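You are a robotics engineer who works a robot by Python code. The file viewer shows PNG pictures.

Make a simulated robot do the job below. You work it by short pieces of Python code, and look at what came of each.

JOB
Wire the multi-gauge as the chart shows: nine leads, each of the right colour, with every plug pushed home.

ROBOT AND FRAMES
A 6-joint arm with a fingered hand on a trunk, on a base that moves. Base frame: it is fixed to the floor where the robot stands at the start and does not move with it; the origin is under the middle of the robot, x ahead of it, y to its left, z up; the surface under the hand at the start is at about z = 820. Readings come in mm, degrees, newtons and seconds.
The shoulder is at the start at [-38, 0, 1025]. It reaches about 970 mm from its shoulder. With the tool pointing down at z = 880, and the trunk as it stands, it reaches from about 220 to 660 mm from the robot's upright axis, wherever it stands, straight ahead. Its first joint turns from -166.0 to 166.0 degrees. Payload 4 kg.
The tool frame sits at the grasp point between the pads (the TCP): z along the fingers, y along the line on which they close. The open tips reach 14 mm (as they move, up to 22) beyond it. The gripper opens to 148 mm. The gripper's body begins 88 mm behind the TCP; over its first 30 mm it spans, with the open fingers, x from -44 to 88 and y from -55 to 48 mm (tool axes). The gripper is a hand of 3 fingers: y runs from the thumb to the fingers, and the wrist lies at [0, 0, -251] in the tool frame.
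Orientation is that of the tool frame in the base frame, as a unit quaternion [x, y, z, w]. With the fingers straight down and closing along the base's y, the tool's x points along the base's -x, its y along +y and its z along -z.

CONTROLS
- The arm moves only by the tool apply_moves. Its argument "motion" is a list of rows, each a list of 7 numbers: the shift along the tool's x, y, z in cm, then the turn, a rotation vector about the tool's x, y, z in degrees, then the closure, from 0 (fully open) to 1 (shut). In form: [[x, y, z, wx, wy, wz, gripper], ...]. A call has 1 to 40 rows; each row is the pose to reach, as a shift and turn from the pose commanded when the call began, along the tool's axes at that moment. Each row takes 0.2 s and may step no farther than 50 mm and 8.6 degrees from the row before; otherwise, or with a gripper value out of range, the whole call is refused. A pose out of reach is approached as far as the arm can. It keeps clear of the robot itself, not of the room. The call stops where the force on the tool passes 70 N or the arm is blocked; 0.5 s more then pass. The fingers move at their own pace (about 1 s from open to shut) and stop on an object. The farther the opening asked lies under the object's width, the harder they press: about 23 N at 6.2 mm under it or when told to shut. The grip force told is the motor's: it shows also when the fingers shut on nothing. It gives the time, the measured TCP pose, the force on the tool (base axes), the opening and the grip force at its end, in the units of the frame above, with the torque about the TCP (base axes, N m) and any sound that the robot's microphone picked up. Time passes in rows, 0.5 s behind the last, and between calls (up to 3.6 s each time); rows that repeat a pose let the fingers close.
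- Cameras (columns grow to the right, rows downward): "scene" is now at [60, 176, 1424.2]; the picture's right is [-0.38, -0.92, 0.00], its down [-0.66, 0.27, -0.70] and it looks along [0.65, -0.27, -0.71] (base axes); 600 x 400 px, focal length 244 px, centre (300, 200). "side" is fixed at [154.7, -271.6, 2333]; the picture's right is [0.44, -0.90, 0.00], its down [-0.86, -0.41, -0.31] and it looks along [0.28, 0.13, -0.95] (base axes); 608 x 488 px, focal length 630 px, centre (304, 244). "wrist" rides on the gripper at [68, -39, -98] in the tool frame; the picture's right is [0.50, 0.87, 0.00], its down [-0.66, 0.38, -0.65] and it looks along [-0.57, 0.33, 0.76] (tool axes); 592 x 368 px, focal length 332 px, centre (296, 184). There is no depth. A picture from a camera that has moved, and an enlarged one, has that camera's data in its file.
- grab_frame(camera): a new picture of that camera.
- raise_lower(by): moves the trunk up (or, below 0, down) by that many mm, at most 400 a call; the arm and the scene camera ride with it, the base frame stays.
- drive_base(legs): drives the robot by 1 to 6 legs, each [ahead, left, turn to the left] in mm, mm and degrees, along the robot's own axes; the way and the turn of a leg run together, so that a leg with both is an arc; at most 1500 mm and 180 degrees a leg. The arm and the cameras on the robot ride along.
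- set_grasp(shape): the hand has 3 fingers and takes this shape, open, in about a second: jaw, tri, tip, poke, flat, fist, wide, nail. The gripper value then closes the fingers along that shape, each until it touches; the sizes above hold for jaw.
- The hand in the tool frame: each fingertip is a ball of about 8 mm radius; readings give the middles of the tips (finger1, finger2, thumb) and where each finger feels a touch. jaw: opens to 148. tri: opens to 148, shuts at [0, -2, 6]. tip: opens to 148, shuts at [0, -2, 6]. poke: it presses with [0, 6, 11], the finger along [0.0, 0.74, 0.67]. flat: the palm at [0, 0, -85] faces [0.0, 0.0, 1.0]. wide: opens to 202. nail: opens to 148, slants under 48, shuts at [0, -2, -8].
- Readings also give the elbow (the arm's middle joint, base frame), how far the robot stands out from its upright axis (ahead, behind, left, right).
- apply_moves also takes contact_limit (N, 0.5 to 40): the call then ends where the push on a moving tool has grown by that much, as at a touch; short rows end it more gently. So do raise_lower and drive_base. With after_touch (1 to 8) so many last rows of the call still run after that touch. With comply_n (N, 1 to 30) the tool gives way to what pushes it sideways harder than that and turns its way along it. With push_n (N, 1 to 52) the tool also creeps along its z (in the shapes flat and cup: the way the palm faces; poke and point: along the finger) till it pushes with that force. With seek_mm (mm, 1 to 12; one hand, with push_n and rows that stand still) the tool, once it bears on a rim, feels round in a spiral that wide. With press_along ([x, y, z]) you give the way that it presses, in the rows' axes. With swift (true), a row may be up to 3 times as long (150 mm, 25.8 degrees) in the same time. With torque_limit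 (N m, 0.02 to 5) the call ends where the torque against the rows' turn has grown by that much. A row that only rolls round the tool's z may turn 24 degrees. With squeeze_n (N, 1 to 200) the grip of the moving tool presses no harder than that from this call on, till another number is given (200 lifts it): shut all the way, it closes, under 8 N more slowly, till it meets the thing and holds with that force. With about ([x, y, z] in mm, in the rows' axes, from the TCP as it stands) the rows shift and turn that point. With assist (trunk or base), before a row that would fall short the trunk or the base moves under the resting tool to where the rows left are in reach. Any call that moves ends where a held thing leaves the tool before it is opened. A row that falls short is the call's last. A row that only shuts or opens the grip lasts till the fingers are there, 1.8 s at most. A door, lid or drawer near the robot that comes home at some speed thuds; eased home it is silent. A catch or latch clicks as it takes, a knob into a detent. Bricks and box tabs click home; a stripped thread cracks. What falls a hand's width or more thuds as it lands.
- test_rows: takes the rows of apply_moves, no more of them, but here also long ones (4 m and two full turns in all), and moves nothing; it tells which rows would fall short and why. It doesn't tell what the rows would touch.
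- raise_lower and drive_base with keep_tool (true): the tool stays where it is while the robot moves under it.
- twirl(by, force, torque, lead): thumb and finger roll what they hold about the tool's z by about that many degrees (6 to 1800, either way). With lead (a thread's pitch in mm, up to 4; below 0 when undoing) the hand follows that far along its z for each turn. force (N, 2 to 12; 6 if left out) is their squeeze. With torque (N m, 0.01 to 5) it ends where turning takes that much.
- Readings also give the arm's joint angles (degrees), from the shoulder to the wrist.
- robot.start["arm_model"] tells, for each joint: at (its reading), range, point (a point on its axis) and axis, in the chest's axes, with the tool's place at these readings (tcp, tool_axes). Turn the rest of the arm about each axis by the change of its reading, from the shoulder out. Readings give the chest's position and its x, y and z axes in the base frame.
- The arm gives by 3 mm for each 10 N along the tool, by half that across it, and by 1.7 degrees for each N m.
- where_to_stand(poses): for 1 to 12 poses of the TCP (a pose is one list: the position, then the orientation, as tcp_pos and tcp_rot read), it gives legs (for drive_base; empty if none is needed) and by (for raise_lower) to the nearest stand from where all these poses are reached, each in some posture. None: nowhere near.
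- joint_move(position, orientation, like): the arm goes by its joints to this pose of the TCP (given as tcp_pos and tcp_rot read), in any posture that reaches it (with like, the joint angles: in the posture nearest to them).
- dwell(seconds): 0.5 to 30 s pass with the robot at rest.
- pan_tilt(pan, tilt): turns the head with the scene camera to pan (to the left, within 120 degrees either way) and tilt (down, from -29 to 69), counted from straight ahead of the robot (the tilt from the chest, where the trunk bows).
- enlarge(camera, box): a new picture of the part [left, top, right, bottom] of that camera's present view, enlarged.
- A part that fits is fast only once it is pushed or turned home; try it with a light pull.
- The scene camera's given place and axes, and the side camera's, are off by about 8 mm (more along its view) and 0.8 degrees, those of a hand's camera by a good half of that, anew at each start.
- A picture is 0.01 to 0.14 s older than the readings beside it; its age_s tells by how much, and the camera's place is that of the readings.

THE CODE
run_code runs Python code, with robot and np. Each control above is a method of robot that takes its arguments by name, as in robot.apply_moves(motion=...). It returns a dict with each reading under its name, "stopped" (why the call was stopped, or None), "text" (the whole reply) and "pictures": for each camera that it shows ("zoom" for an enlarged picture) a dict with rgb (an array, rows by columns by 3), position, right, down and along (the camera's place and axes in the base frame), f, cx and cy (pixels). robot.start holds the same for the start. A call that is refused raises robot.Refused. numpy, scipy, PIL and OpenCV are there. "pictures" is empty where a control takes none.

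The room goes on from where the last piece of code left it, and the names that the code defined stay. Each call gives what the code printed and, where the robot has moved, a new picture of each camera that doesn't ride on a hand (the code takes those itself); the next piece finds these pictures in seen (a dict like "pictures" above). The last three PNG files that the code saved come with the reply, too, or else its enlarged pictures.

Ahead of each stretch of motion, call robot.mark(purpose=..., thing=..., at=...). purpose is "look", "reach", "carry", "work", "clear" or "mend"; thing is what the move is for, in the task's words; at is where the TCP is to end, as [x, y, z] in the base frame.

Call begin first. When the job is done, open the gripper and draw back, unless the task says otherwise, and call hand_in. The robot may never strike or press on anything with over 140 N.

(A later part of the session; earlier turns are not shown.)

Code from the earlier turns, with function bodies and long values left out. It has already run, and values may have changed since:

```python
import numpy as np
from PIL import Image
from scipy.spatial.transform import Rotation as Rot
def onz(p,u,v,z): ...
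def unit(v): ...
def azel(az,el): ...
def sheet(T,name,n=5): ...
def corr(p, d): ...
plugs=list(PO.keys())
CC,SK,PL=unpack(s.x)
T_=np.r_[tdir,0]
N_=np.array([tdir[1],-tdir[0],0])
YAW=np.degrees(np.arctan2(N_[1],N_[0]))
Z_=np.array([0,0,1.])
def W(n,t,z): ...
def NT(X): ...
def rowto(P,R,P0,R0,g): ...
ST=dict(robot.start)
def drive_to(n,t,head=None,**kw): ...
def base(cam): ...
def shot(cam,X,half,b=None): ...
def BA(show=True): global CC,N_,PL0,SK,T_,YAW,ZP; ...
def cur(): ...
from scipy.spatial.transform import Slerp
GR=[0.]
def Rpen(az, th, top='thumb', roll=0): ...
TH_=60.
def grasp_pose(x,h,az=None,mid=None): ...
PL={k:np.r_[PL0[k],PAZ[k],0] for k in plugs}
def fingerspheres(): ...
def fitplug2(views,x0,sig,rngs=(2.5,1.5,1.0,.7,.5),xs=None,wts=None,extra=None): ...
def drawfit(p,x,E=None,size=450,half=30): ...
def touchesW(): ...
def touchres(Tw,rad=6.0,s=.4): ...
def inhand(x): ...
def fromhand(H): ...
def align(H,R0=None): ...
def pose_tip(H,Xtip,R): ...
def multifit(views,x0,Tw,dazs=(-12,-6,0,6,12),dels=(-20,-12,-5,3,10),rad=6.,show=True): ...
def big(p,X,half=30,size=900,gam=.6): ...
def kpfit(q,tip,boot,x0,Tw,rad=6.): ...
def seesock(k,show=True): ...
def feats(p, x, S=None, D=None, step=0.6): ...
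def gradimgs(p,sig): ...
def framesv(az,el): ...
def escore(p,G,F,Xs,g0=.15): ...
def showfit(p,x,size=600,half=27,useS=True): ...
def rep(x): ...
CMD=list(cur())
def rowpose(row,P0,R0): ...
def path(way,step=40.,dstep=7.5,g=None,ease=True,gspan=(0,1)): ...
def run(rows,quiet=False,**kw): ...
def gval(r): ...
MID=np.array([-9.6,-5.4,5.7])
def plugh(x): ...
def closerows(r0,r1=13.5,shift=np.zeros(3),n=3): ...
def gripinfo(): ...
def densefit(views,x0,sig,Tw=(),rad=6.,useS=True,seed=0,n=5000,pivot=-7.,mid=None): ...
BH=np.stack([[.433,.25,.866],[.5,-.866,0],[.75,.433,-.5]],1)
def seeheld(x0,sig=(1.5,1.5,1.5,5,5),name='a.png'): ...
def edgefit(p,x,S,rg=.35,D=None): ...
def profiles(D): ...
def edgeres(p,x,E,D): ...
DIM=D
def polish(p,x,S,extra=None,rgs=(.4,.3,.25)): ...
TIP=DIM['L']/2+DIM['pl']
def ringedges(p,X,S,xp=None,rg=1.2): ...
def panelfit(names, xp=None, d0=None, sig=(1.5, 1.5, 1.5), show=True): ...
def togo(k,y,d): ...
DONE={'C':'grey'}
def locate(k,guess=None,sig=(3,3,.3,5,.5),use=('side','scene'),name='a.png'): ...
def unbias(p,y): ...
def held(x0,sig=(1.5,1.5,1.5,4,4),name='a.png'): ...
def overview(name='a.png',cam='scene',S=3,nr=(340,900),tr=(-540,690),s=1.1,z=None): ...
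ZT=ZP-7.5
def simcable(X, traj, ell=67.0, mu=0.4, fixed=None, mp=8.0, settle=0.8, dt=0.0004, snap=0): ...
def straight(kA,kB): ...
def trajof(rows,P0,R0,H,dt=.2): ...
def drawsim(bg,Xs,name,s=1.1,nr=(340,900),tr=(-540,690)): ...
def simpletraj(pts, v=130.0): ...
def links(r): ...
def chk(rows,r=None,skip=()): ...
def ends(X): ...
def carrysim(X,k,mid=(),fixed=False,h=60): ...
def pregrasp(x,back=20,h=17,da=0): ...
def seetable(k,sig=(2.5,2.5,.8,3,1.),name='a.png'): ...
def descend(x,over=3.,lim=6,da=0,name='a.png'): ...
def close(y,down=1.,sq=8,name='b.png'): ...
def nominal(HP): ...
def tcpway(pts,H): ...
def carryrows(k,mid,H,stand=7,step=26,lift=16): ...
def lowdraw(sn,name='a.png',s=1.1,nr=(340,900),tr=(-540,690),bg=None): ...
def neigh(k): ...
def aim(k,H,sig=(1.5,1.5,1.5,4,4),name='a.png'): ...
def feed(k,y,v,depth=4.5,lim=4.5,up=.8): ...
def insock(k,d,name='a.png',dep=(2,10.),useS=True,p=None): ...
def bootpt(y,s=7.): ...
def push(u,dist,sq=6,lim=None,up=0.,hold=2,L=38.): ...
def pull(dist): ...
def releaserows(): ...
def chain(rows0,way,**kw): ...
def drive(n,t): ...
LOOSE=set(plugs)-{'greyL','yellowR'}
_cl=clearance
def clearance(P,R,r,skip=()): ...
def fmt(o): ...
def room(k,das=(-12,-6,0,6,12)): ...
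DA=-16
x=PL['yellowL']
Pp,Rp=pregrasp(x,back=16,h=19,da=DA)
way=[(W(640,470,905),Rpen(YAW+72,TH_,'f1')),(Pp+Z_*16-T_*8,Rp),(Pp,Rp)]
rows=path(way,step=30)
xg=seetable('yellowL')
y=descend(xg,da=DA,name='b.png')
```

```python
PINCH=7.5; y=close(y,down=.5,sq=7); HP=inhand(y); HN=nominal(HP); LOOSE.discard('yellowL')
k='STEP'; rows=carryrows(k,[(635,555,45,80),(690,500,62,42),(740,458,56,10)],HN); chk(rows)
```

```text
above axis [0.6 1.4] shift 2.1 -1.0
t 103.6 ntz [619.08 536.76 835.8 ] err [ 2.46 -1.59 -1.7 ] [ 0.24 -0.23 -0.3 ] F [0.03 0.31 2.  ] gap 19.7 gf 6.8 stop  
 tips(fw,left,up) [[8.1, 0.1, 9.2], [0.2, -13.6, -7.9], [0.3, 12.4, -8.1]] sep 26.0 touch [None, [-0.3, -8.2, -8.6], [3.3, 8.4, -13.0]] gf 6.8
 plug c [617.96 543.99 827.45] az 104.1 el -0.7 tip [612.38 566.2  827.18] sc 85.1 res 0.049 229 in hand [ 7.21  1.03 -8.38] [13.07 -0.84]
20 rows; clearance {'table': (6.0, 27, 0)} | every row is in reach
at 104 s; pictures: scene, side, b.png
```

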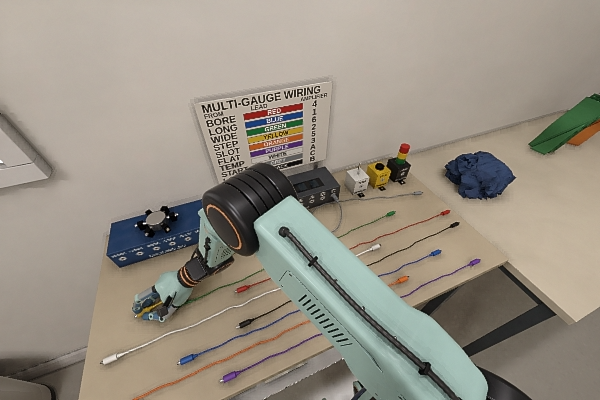

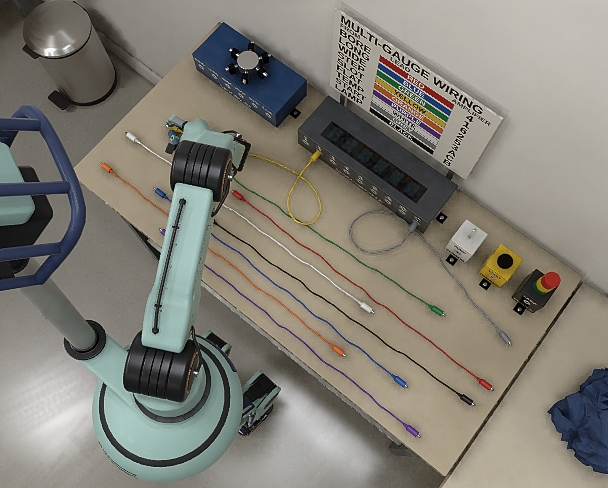

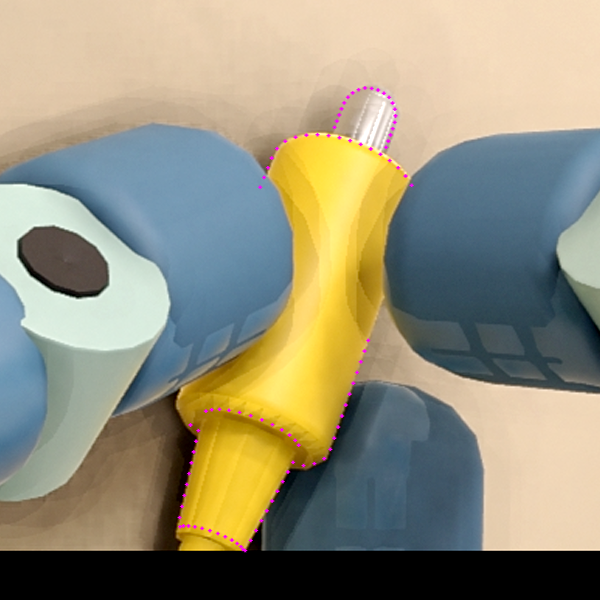

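```python
HN=(HN[0],unit(HP[1]*.7+BH[:,0]*.3)); rows=carryrows(k,[(635,555,45,76),(690,500,62,36),(740,458,56,2)],HN,stand=8)
robot.mark(purpose='carry',thing='yellow lead, left plug to jig STEP',at=list(map(float,rowpose(rows[-1],*CMD)[0])))
r=run(rows,squeeze_n=7); gripinfo()
y,d,v=aim(k,HN,(2,2,2,7,5)); Image.fromarray(base('wrist')['rgb']).save('w.png')
```

```text
t 108.3 ntz [755.05 449.34 868.2 ] err [ 1.83 -2.44 -2.97] [-0.03  0.13 -0.25] F [ 0.41 -0.01 -0.1 ] gap 15.3 gf 3.3 stop  
 tips(fw,left,up) [[9.1, -0.2, 8.5], [1.3, -13.9, -7.8], [1.1, 13.4, -8.5]] sep 27.3 touch [None, [0.8, -7.9, -10.1], [1.7, 6.7, -9.5]] gf 3.3
 plug c [763.49 450.33 859.14] az 1.8 el 3.7 tip [786.33 451.06 860.61] sc 89.2 res 0.049 237 in hand [ 8.09  2.37 -9.13] [11.22  3.22]
 panel shift [-1.19  2.84 -0.19] sd [0.1  0.06 0.11] {'STEP': [(86, 90, 0.01), (59, 85, -0.08)], 'WIDE': [(85, 90, 0.01), (55, 61, -0.05)], 'SLOT': [(0, 0, None), (0, 0, None)]}
 to go [4.34 2.53 1.16]
at 108 s; pictures: scene, side, a.png, w.png
```

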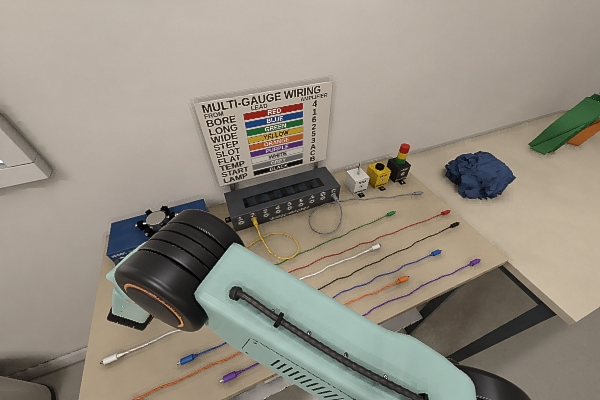

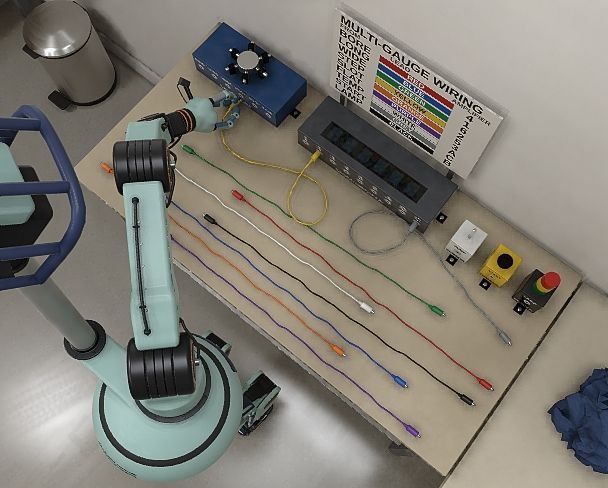

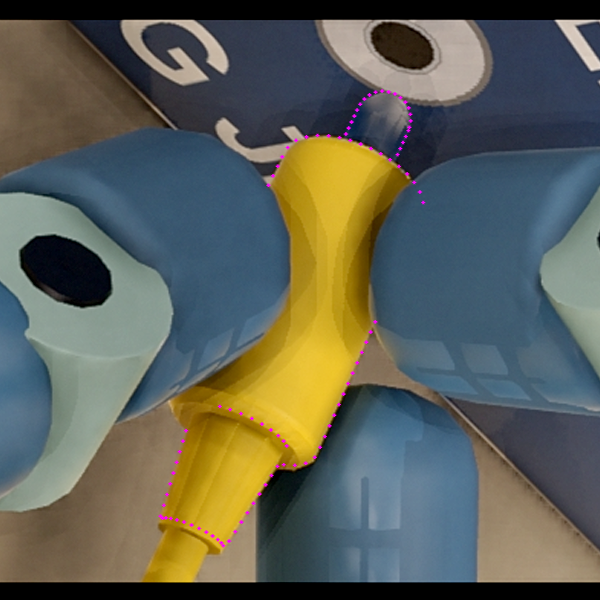

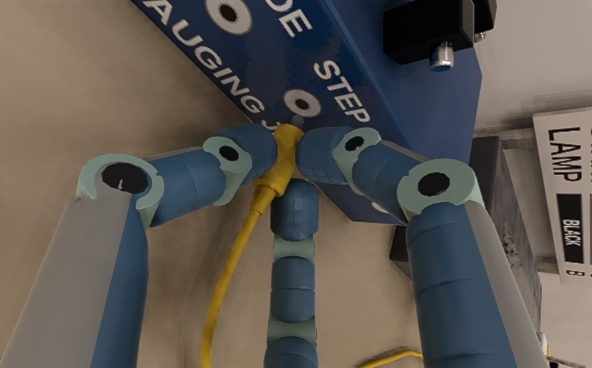

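```python
def correct(k,y,v,stand=2.5,sq=8.5,hold=2,rot=True):
    P,R=CMD; H=inhand(y); a=azel(*y[3:]); w=np.cross(a,N_)*rot; tip=P+R@(H[0]+H[1]*TIP); rows=[]
    n=max(2,int(np.ceil(max(np.degrees(np.linalg.norm(w))/3,np.linalg.norm(v-[stand,0,0])/3))))
    for f in np.linspace(0,1,n+1)[1:]:
        Rr=Rot.from_rotvec(w*f).as_matrix()@R; rows.append(rowto(tip+W(*(v-[stand,0,0]))*f-Rr@(H[0]+H[1]*TIP),Rr,P,R,1.))
    r=run(rows+[rows[-1]]*hold,squeeze_n=sq); gripinfo(); return H
robot.mark(purpose='work',thing='yellow lead, plug into jig STEP',at=list(map(float,cur()[0]+N_*8)))
H=correct(k,y,v-[0,0,1.],stand=3.,hold=3); y,d,v=aim(k,H)
```

```text
t 109.5 ntz [755.55 454.79 873.3 ] err [ 0.49 -0.5  -0.02] [-0.11 -0.38 -0.34] F [-0.14  0.17 -0.4 ] gap 15.7 gf 4.0 stop  
 tips(fw,left,up) [[7.5, 0.1, 6.5], [1.6, -13.3, -8.1], [1.1, 12.0, -8.7]] sep 25.3 touch [None, [0.3, -7.5, -9.3], [2.2, 6.8, -9.8]] gf 4.0
 plug c [764.24 452.41 862.36] az 3.2 el 5.8 tip [786.98 453.69 864.68] sc 78.7 res 0.05 224 in hand [  9.47  -0.5  -10.52] [14.32  8.49]
 panel shift [-1.02  1.86  0.64] sd [0.09 0.07 0.11] {'STEP': [(75, 79, 0.01), (51, 79, -0.08)], 'WIDE': [(58, 90, 0.04), (87, 90, -0.05)], 'SLOT': [(0, 0, None), (0, 0, None)]}
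 to go [ 3.86 -1.08 -2.09]
at 109 s; pictures: scene, side, a.png
```

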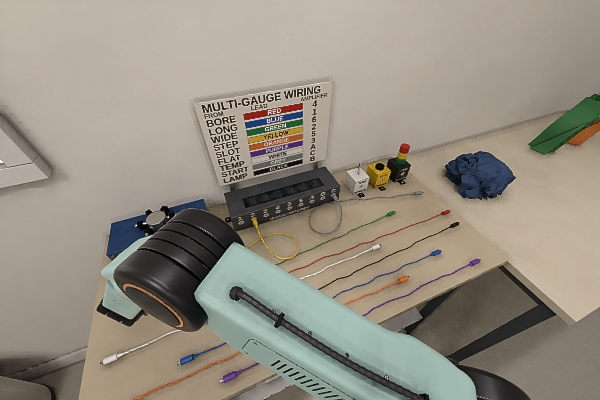

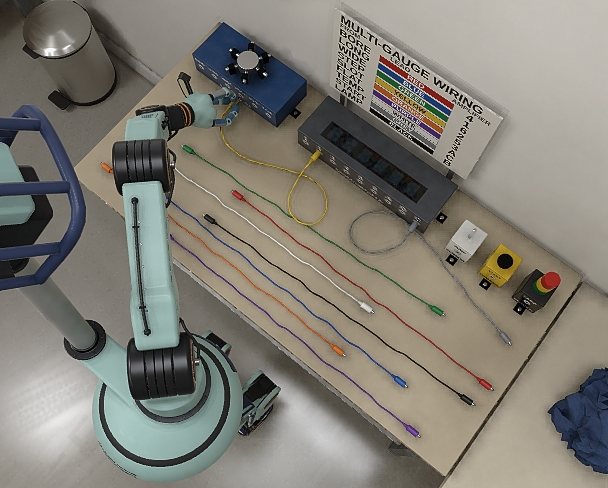

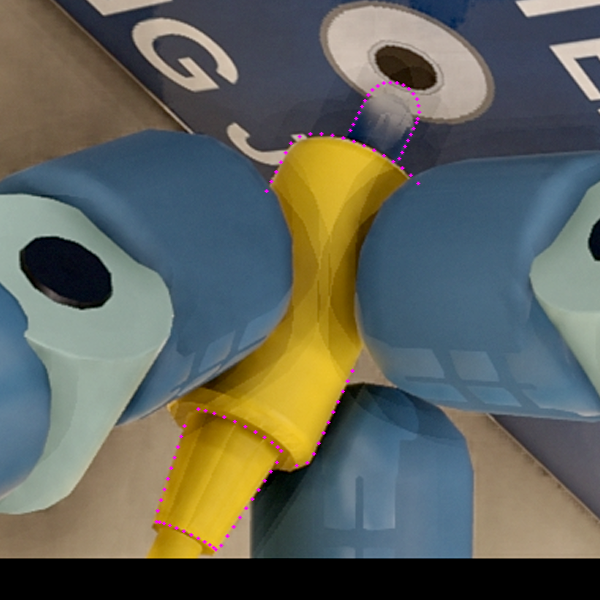

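```python
pw=shot('wrist',y[:3]+azel(*y[3:])*2,26); S=fingerspheres(); T=[]
for de in(-9,-6,-3,0):
    xs=y+[0,0,0,de*.7,de]; xs[:3]=pw['position']+(xs[:3]-pw['position'])/1.011
    xs,sc,q=densefit([pw],xs,[1.2,1.2,1.2,1.5,.3],pivot=0); z,m,n,sdv=polish(pw,xs,S); print(de,rep(unbias(pw,xs)),sc,q,'|',rep(unbias(pw,z)),m,inhand(unbias(pw,xs))[0]@BH)
    T.append(showfit(pw,xs,750,25))
sheet(T,'a.png',2)
```

```text
-9 c [764.56 452.38 862.3 ] az -4.1 el -3.1 tip [787.36 450.75 861.07] 63.4 [[(42, 49), (12, 33), (28, 29), (0, 12), (4, 9)]] | c [764.64 452.18 861.94] az -3.1 el -2.2 tip [787.49 450.93 861.05] 0.053 [  9.79  -0.46 -10.57]
-6 c [763.05 453.57 863.71] az -1.4 el 0.1 tip [785.95 452.99 863.74] 75.9 [[(44, 51), (23, 37), (30, 32), (9, 12), (7, 10)]] | c [764.19 452.44 862.34] az -0.5 el 1.0 tip [787.09 452.22 862.74] 0.052 [ 8.03  0.39 -9.23]
-3 c [763.68 452.99 863.1 ] az 0.9 el 2.9 tip [786.55 453.36 864.26] 79.8 [[(43, 52), (22, 39), (30, 32), (10, 12), (6, 11)]] | c [764.27 452.36 862.3 ] az 3.3 el 6.0 tip [787.   453.67 864.67] 0.057 [ 8.78 -0.04 -9.81]
0 c [764.24 452.3  862.24] az 2.8 el 5.7 tip [787.   453.43 864.53] 81.2 [[(42, 49), (22, 43), (32, 32), (9, 12), (5, 11)]] | c [764.28 452.34 862.28] az 3.4 el 6.0 tip [787.02 453.68 864.67] 0.053 [  9.51  -0.6  -10.64]
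at 109 s; pictures: a.png
```

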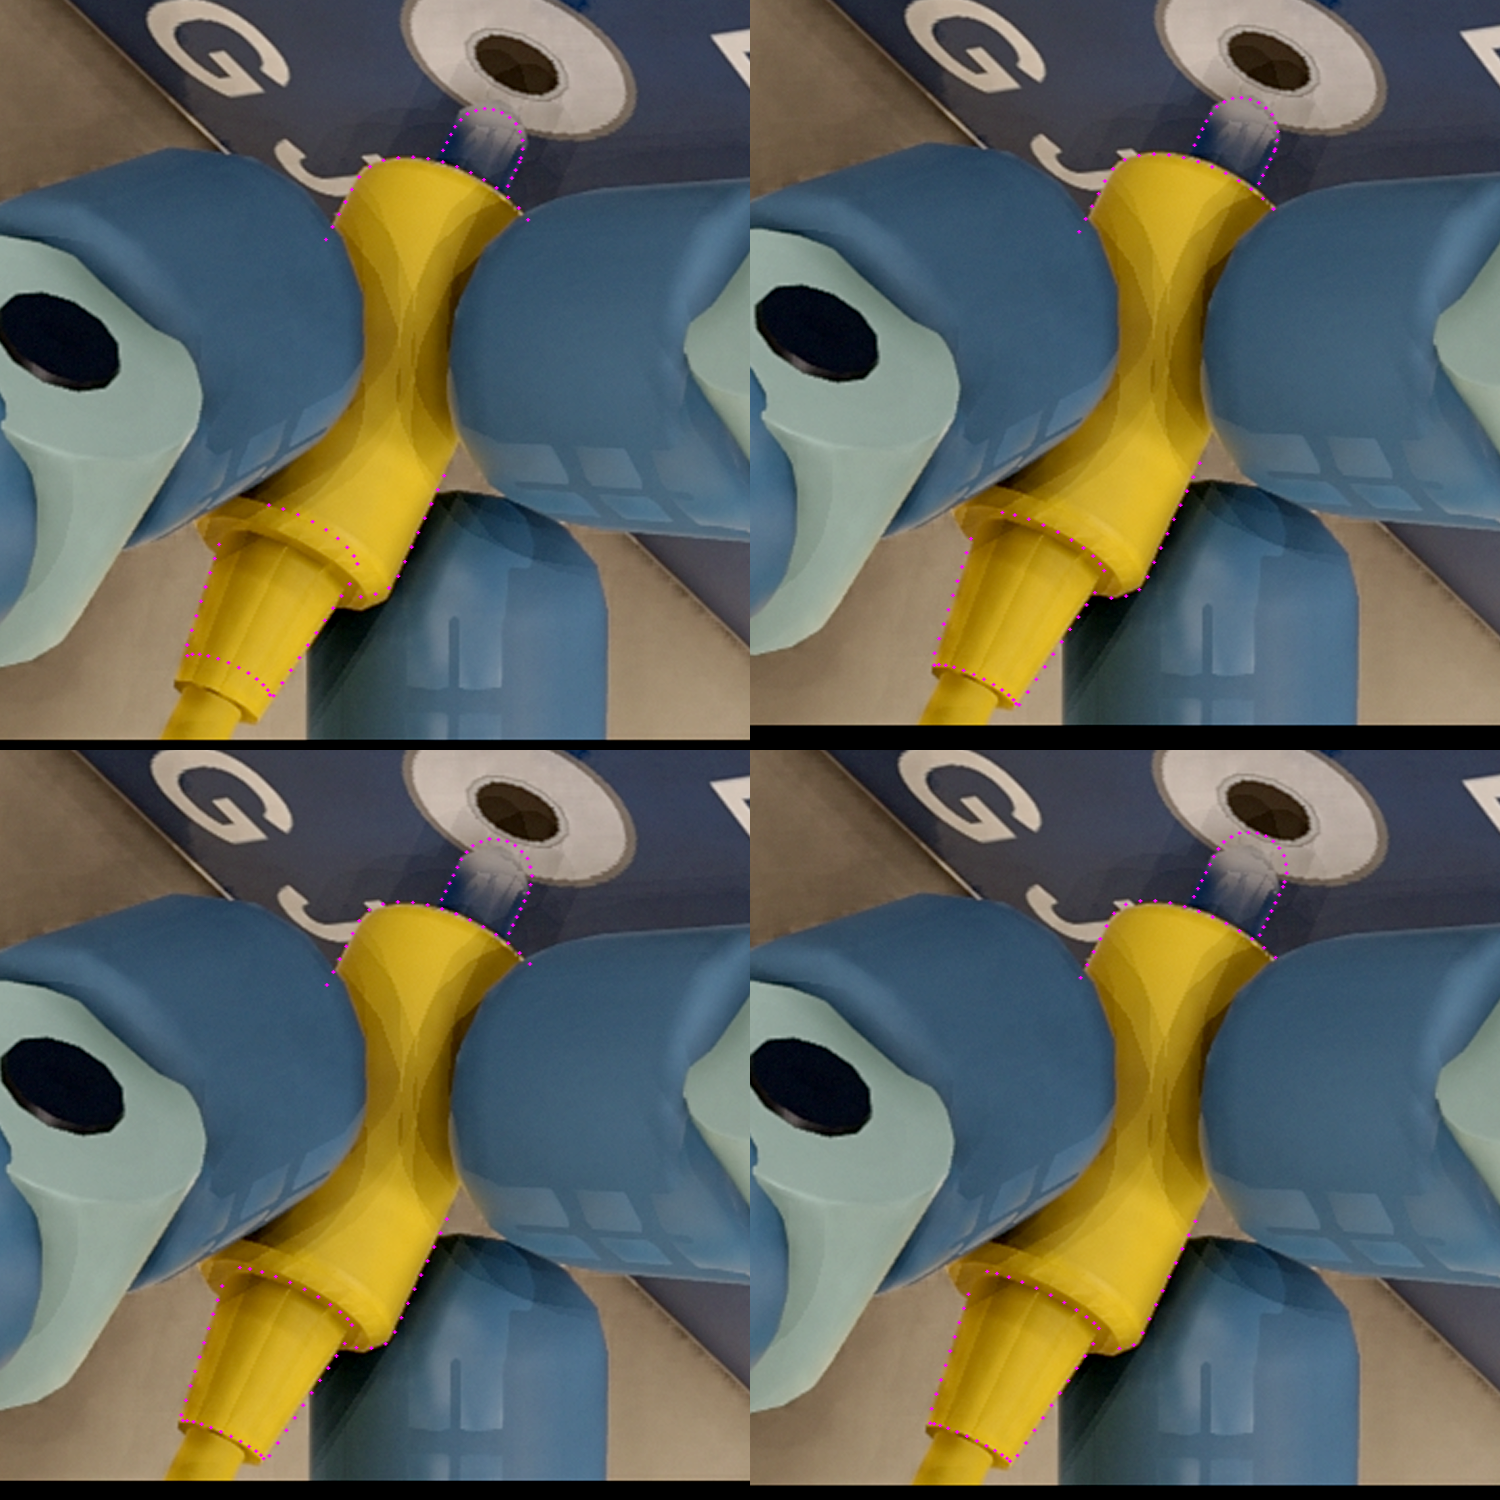

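```python
y=np.r_[W(764.2,452.44,862.34),YAW+0.,1.5]; v=np.array([3.8,-.1,-1.])
def feed(k,y,v,depth=4.5,lim=4.5,up=.6,sq=7.5):
    P,R=CMD; H=inhand(y); a=azel(*y[3:]); w=np.cross(a,N_); w=w*(np.linalg.norm(w)>np.radians(3.5))*.7
    tip=P+R@(H[0]+H[1]*TIP); rows=[]; s0=max(v[0]-1.5,0)
    ss=[(s0*f,f,0) for f in np.linspace(0,1,max(1,int(np.ceil(s0/3)))+1)[1:]]+[(s,1,np.clip((s-v[0]-2)/2.5,0,1)*up) for s in np.arange(s0+1.5,v[0]+depth+2.6,1.5)]
    for s,f,u in ss:
        Rr=Rot.from_rotvec(w*f).as_matrix()@R; X=tip+W(s,v[1]*f,v[2]*f+u)
        rows.append(rowto(X-Rr@(H[0]+H[1]*TIP),Rr,P,R,1.))
    r=run(rows,contact_limit=lim,squeeze_n=sq); gripinfo(); return H
H=feed(k,y,v,sq=8.5)
y,d,v=aim(k,H); y2,u=insock(k,d,'b.png',dep=(0,7))
```

```text
t 111.5 ntz [764.56 454.89 872.  ] err [-0.   -0.31 -0.92] [-0.07 -0.33 -0.19] F [-3.08  0.02  0.5 ] gap 14.0 gf 8.7 stop stopped in row 6: the force on the tool changed by as much as was aske 
 tips(fw,left,up) [[3.3, 0.6, 3.7], [2.0, -12.2, -5.7], [1.4, 11.9, -8.0]] sep 24.1 touch [[7.5, 0.6, -3.2], [1.5, -7.1, -7.4], [2.0, 5.6, -9.6]] gf 8.7
 plug c [771.4  452.47 861.06] az 0.3 el 0.3 tip [794.3  452.6  861.17] sc 70.7 res 0.05 188 in hand [  7.68  -0.92 -10.6 ] [11.47  3.02]
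 panel shift [-0.96  1.92 -0.62] sd [0.1  0.07 0.14] {'STEP': [(13, 18, 0.07), (40, 71, -0.1)], 'WIDE': [(71, 90, 0.02), (87, 90, -0.04)], 'SLOT': [(0, 0, None), (0, 0, None)]}
 to go [-3.4   0.07  0.17]
 in socket STEP: depth 4.1 az 3.3 el 4.1 off [-0.08 -0.07] score 56/85 in hand [  8.73  -1.7  -11.71]
at 112 s; pictures: scene, side, a.png, b.png
```

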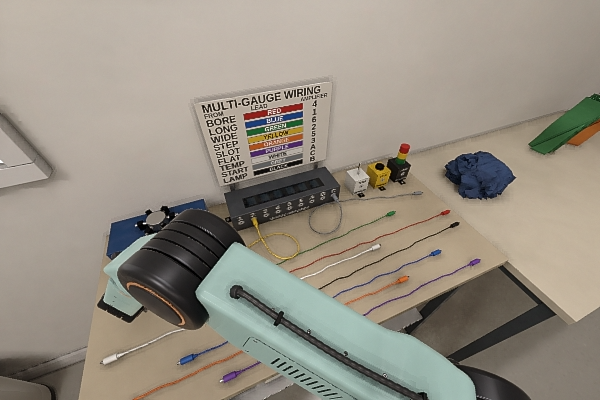

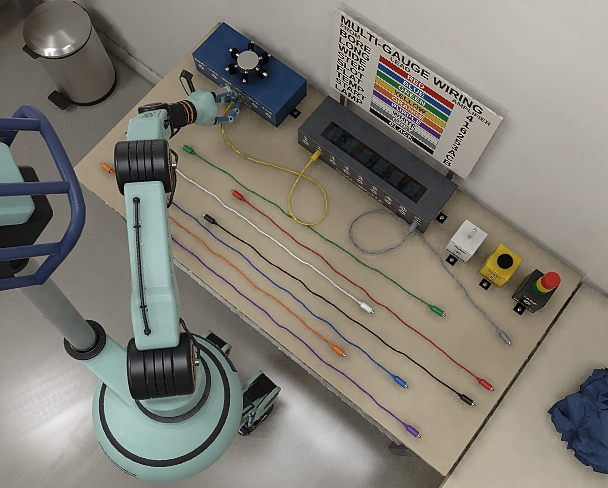

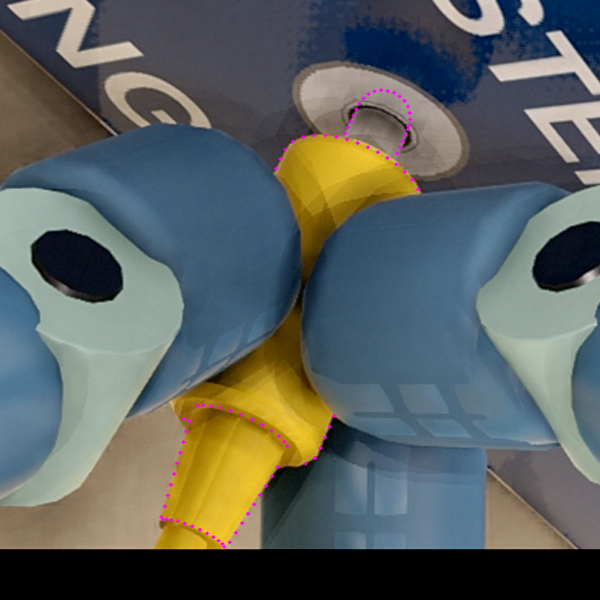

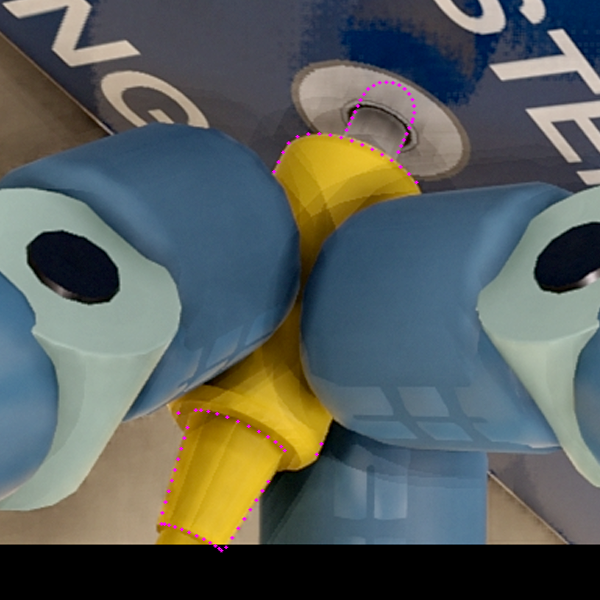

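```python
CAGE=BH@np.array([2.3,-.7,-7.3])
def regrip(k,d,nudge=1.8,az=0.,el=8.5,dep=4.2):
    P,R=CMD; Rc=Rpen(YAW,TH_,'f1'); a=azel(YAW+az,el); B=SK[k]+W(*d)+a*(dep-DIM['pl']-DIM['L']-7.)
    F=-NT(ST['wrist_force'])[0]; Pt=P+(B-Rc@CAGE-cur()[0])-N_*F*.3
    sl=Slerp([0,1],Rot.from_matrix([R,Rc])); D=Pt-P; Dn=N_*(D@N_); Dl=D-Dn
    rows=([rowto(P+N_*nudge,R,P,R,1.)] if nudge else [])+[rowto(P-N_*F*.3,R,P,R,gval(12)),rowto(P-N_*(F*.5+1),R,P,R,gval(17.5))]
    for fn,fl in((.6,.3),(.9,.7),(1,1)): rows.append(rowto(P+Dn*fn+Dl*fl,sl(fl).as_matrix(),P,R,gval(17.5)))
    r=run(rows); d=panelfit([n for n in neigh(k)],None if False else np.r_[B+a*20.5,YAW+az,el]); y,u=insock(k,d,'b.png',dep=(2,7))
    b=cur()[1].T@(bootpt(y)-cur()[0])@BH; print(' boot in hand',b); return y,u,d,b
def cage(u,b):
    P,R=CMD; e=R@(BH@b-CAGE); e=e-N_*(e@N_)+N_*np.clip(e@N_,-3,3); L=43.4-u[0]
    lv=W(0,np.radians(u[1])*L,np.radians(u[2]-1)*L*.85)
    rows=[rowto(P+e,R,P,R,gval(15)),rowto(P+e,R,P,R,1.),rowto(P+e,R,P,R,1.),rowto(P+e+lv*.5+N_*.5,R,P,R,1.),rowto(P+e+lv+N_*1.5,R,P,R,1.)]
    r=run(rows,squeeze_n=5); gripinfo()
def look(k,y,dep=(3,10),name='a.png'):
    d=panelfit(neigh(k),y); y,u=insock(k,d,name,dep=dep); print(' boot in hand',cur()[1].T@(bootpt(y)-cur()[0])@BH); return y,u,d
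robot.mark(purpose='work',thing='yellow lead, push plug home in jig STEP',at=list(map(float,cur()[0]-N_*6)))
y,u,d,b=regrip(k,d)
```

```text
t 113.2 ntz [749.49 452.59 862.4 ] err [ 0.58 -1.09 -1.36] [-0.05 -0.32 -0.32] F [ 1.11 -0.36  0.1 ] gap 19.4 gf 0.0 stop  
 panel shift [-1.6   0.93  0.53] sd [0.16 0.07 0.13] {'STEP': [(22, 22, 0.04), (41, 60, -0.11)], 'WIDE': [(69, 71, 0.01), (52, 53, -0.02)], 'SLOT': [(0, 0, None), (0, 0, None)]}
 in socket STEP: depth 7.2 az 18.7 el -11.5 off [ 0.01 -0.14] score 11/76 in hand [26.28 -5.67  2.92]
 boot in hand [  7.31 -12.21   7.11]
at 113 s; pictures: scene, side, b.png
```

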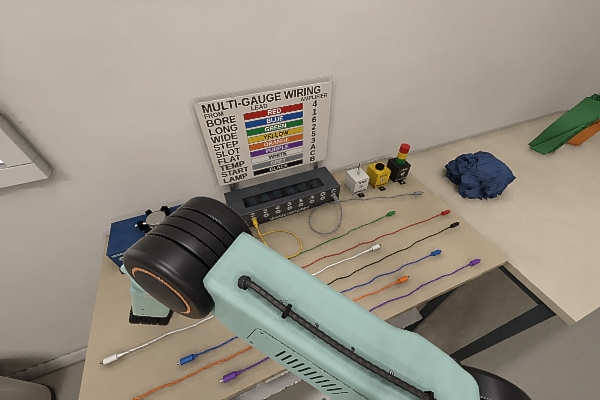

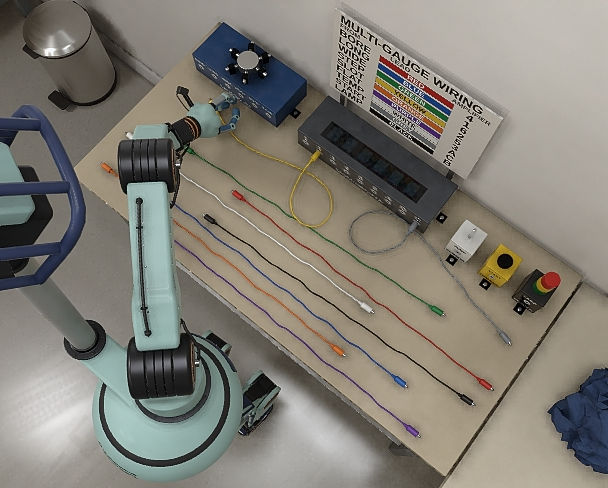

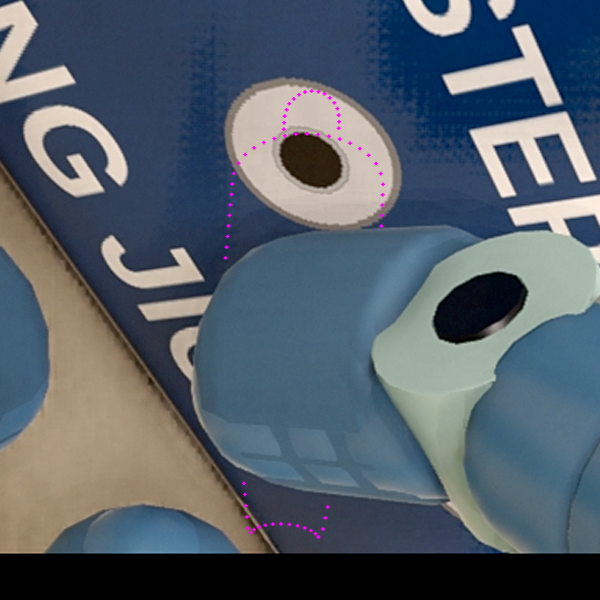

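```python
Image.fromarray(base('wrist')['rgb']).save('w.png')
Image.fromarray(shot('side',W(740,440,830),80)['rgb']).save('a.png')
```

```text
at 113 s; pictures: w.png, a.png
```

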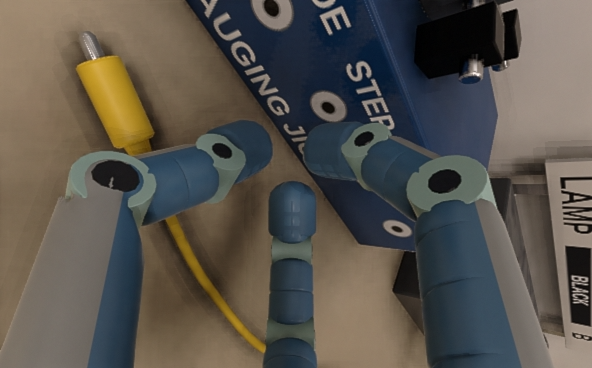

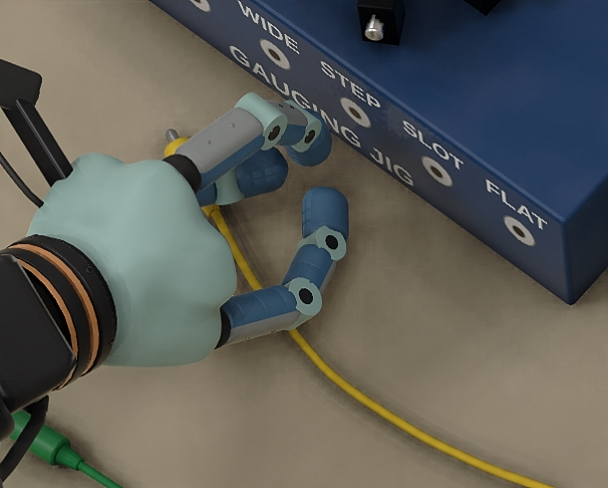

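```python
CAL=[]
b_=corr(base('wrist'),CC['wrist']); A=onz(b_,89,38,ZP); B=onz(b_,138,150,ZP); a=unit(A-B); x0=np.r_[A-a*21,np.degrees(np.arctan2(a[1],a[0])),0]; print(rep(x0))
PL['yellowL']=x0; LOOSE.add('yellowL'); xg=seetable('yellowL',sig=(3,3,1.5,4,1)); PL['yellowL']=xg.copy()
CAL.append((shot('wrist',xg[:3],26),xg.copy(),fingerspheres()))
room('yellowL',(0,)); Pp,Rp=pregrasp(xg); P,R=CMD
way=[(P+W(-16,3,14),Rpen(YAW+8,TH_,'f1')),(Pp+Z_*18-azel(xg[3],0)*6,Rpen(xg[3]-8,TH_,'f1')),(Pp,Rp)]
rows=path(way,step=25,g=gval(21.5),gspan=(.1,.5)); chk(rows)
```

```text
c [735.75 505.32 828.67] az 64.9 el 0.0 tip [745.47 526.06 828.67]
 table yellowL c [735.54 505.28 829.04] az 66.5 el -0.4 tip [744.66 526.29 828.89] moved [-0.21 -0.04  0.37] 1.6 sc 146.9 res 0.042 354
0 {'table': (-1.8, 21)} {'table': (-3.1, 27)}
12 rows; clearance {'table': (14.7, 21, 11)} | every row is in reach
at 113 s; pictures: scene, side, a.png
```

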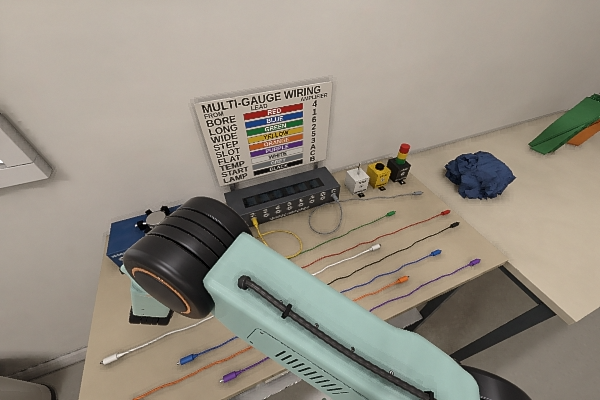

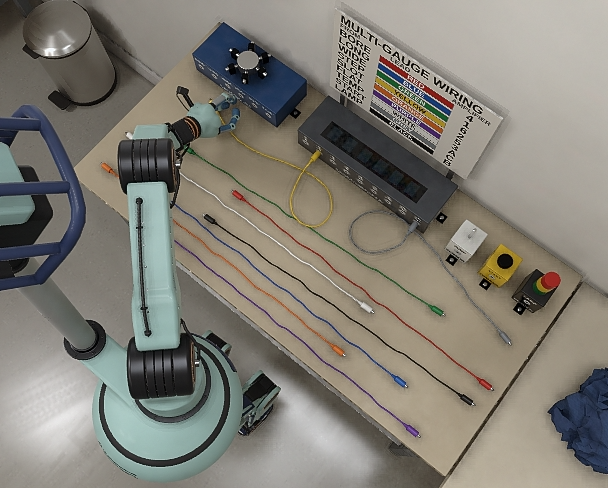

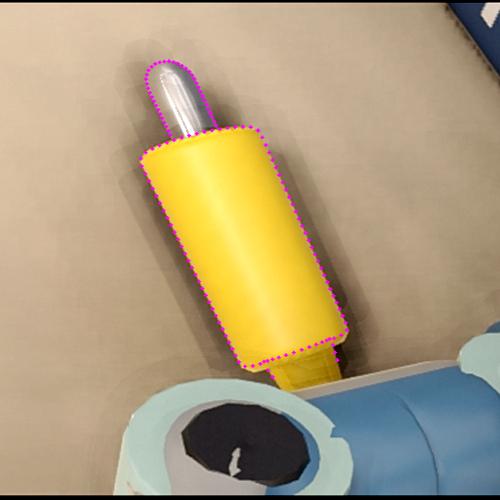

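```python
import time
m=overview('a.png','side',S=2); m2=overview('b.png','scene',S=2)
Image.fromarray(base('wrist')['rgb']).save('c.png'); chk(rows); print(rep(PL['yellowL']))
```

```text
12 rows; clearance {'table': (14.7, 21, 11)} | every row is in reach
c [735.54 505.28 829.04] az 66.5 el -0.4 tip [744.66 526.29 828.89]
at 113 s; pictures: scene, side, a.png, b.png, c.png
```

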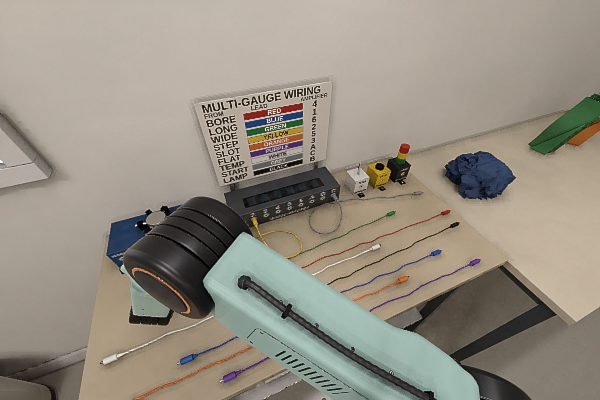

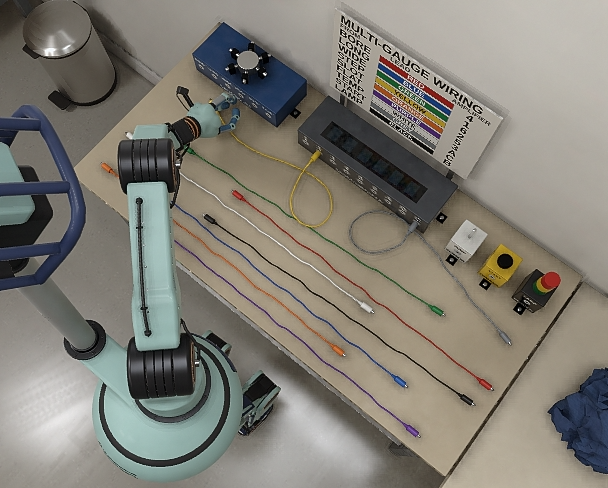

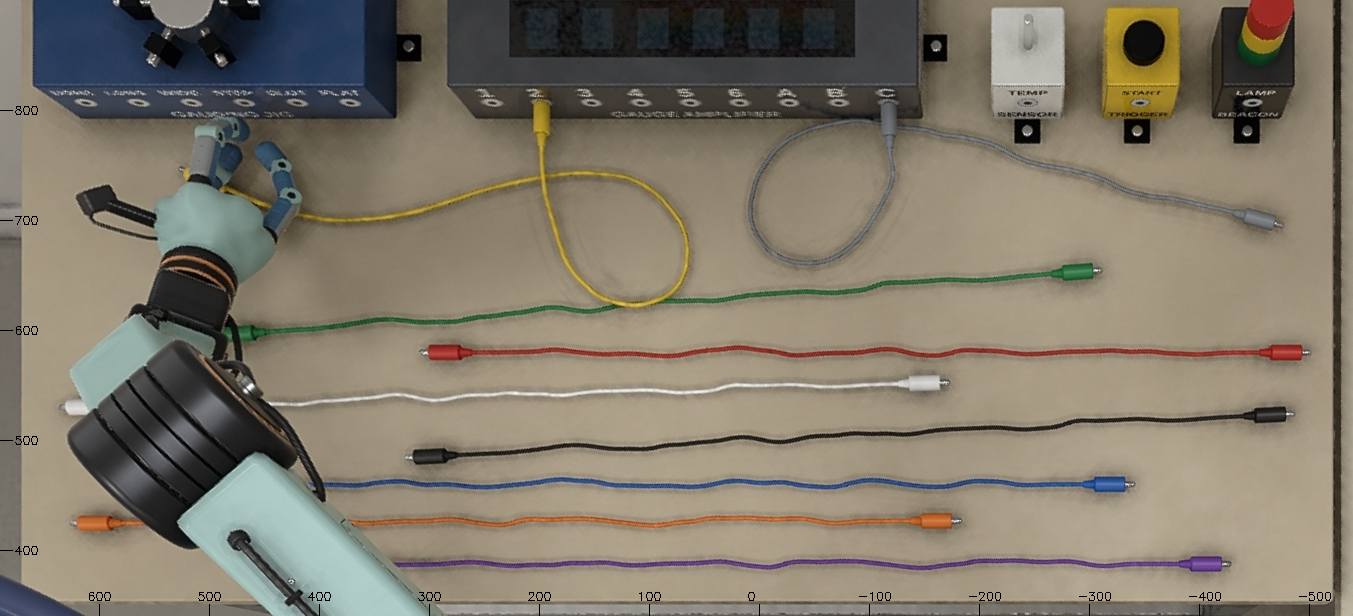

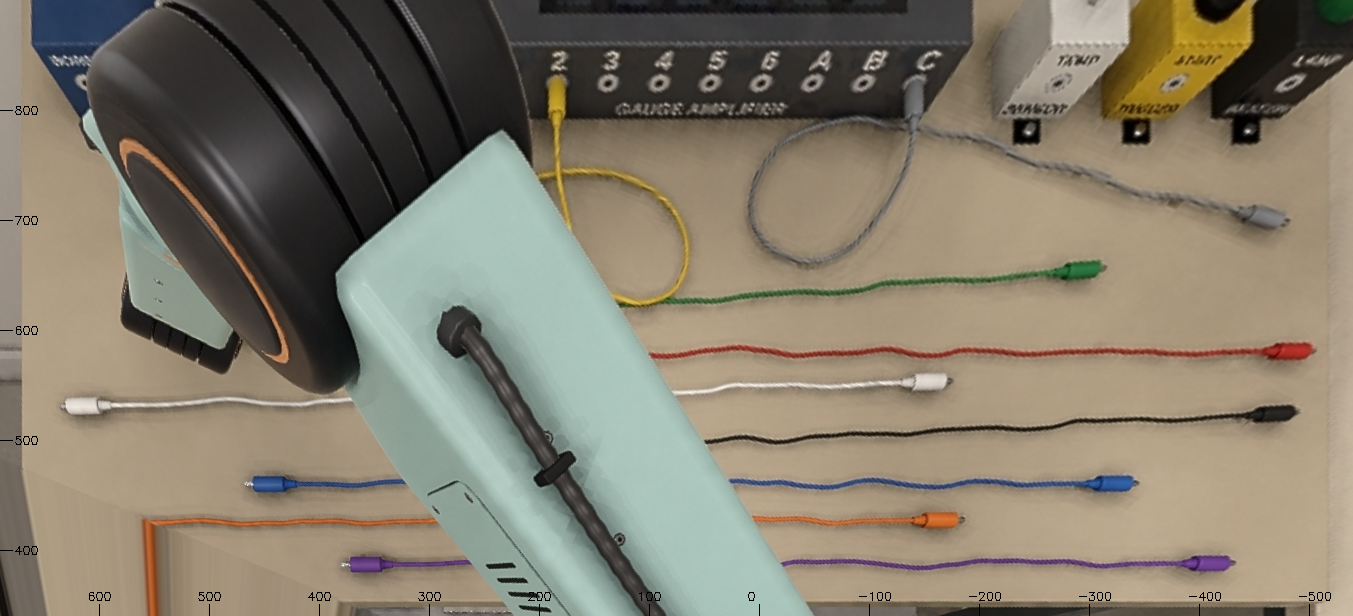

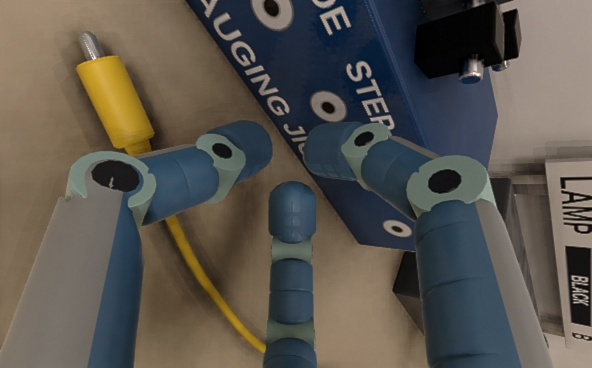

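```python
k='yellowL'
robot.mark(purpose='mend',thing='yellow lead, left plug (fell out of STEP)',at=[float(v) for v in grasp_pose(PL[k],0,mid=MID)[0]])
r=run(rows); y=seetable(k); room(k,(0,))
```

```text
t 116.1 ntz [725.35 480.73 857.  ] err [ 0.05 -1.27 -1.06] [ 0.13 -0.19 -0.26] F [ 0.59  0.13 -0.2 ] gap 26.6 gf 0.0 stop  
 table yellowL c [736.63 504.15 828.91] az 67.3 el 1.2 tip [745.46 525.27 829.38] moved [ 1.09 -1.14 -0.13] 0.8 sc 94.8 res 0.055 234
0 {'table': (-1.8, 21)} {'table': (-3.1, 27)}
at 116 s; pictures: scene, side, a.png
```

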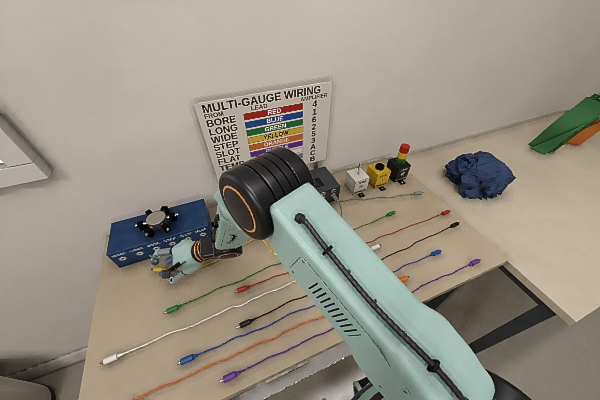

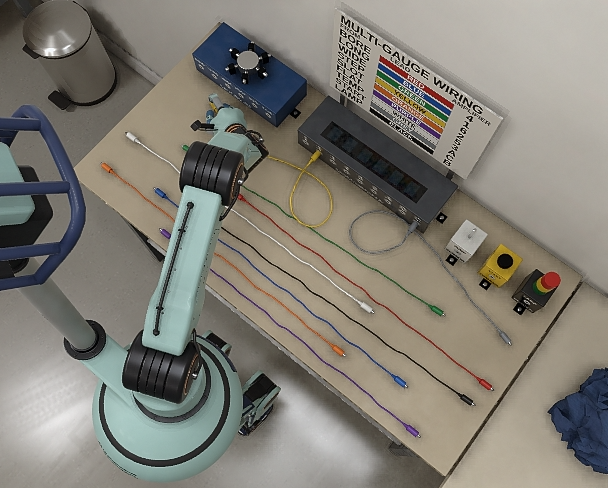

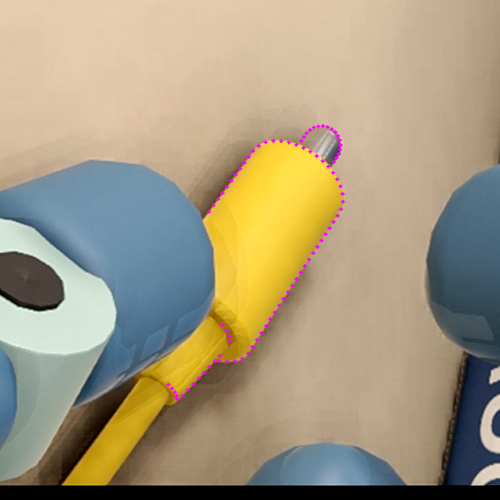

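```python
y=descend(y); y=close(y); HP=inhand(y); LOOSE.discard(k)
```

```text
t 118.0 ntz [734.69 500.09 840.6 ] err [ 0.31 -0.37  0.06] [ 0.31 -0.16  0.12] F [0.27 0.16 3.4 ] gap 26.4 gf 0.0 stop  
 tips(fw,left,up) [[14.4, 0.8, 14.9], [0.4, -18.5, -12.1], [0.6, 17.3, -12.2]] sep 35.7 touch [None, None, [5.2, 16.6, -20.4]] gf 0.0
 at table c [737.04 504.53 828.  ] az 67.6 el 1.2 tip [745.77 525.69 828.5 ] sc 123.3 0.041 282 in hand [  4.92  -0.46 -12.63] [0.12 0.89]
 above axis [0.7 0.5] shift 0.1 -0.8
t 119.4 ntz [732.61 498.39 836.5 ] err [-0.65  0.23  0.05] [ 0.31 -0.16  0.12] F [-1.07  1.09  2.3 ] gap 21.9 gf 8.0 stop  
 tips(fw,left,up) [[4.8, 0.2, 6.7], [-0.2, -12.0, -5.2], [-0.3, 11.4, -7.7]] sep 23.4 touch [None, [-0.2, -6.8, -6.8], [0.8, 9.0, -12.0]] gf 8.0
 plug c [735.03 505.04 829.54] az 69.5 el 1.4 tip [743.05 526.49 830.1 ] sc 81.2 res 0.04 194 in hand [ 7.03  0.32 -7.  ] [2.05 1.03]
at 119 s; pictures: scene, side, a.png, b.png
```

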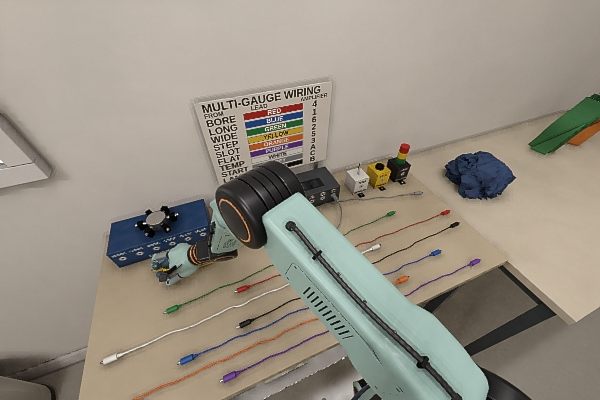

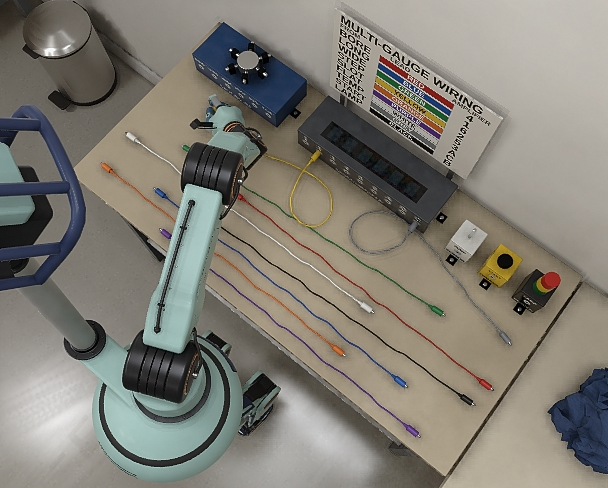

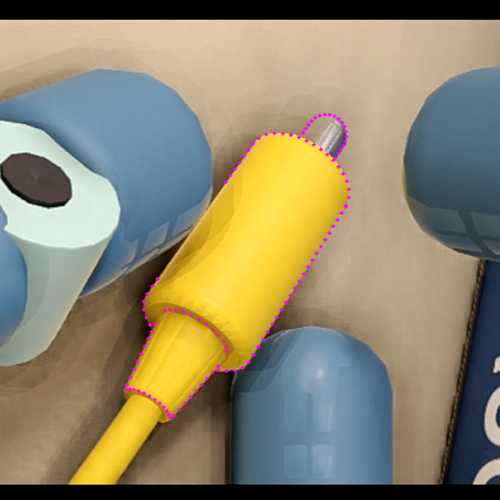

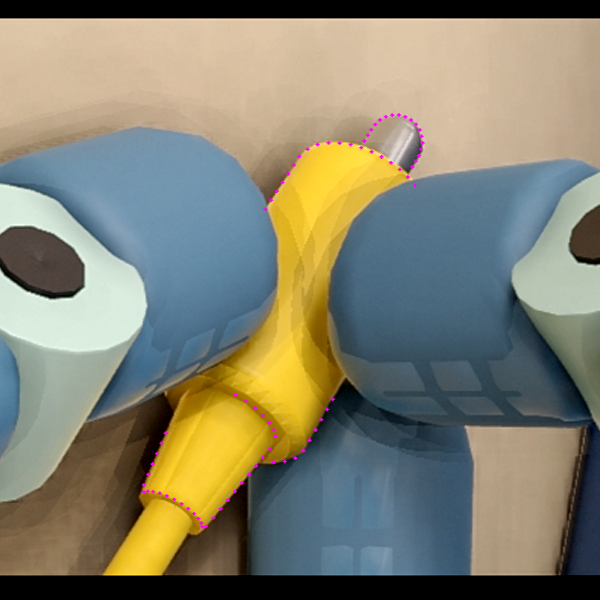

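```python
k='STEP'; H=(HP[0],unit(HP[1]*.5+BH[:,0]*.5))
rows=carryrows(k,[(744,490,46,42),(752,460,53,12)],H); chk(rows)
robot.mark(purpose='mend',thing='yellow lead, left plug back to STEP',at=[float(v) for v in rowpose(rows[-1],*CMD)[0]])
r=run(rows,squeeze_n=8.5); gripinfo(); y,d,v=aim(k,H)
```

```text
15 rows; clearance {'table': (4.9, 27, 0)} | every row is in reach
t 123.0 ntz [756.54 449.58 867.  ] err [ 1.55 -0.97 -2.02] [ 0.04 -0.43 -0.22] F [ 0.4  -0.42 -0.3 ] gap 15.3 gf 4.1 stop  
 tips(fw,left,up) [[8.3, 0.2, 7.1], [0.8, -13.2, -8.1], [1.4, 12.9, -9.9]] sep 26.0 touch [None, [0.8, -6.0, -8.1], [0.9, 6.9, -10.6]] gf 4.1
 plug c [766.45 448.29 855.89] az 0.4 el 1.0 tip [789.35 448.46 856.3 ] sc 85.0 res 0.045 208 in hand [  9.96  -1.08 -11.1 ] [1.66 1.12]
 panel shift [-0.14  1.17 -1.36] sd [0.11 0.05 0.11] {'STEP': [(86, 90, 0.01), (58, 84, -0.08)], 'WIDE': [(85, 90, 0.01), (53, 59, -0.02)], 'SLOT': [(0, 0, None), (0, 0, None)]}
 to go [2.38 3.46 4.29]
at 123 s; pictures: scene, side, a.png
```

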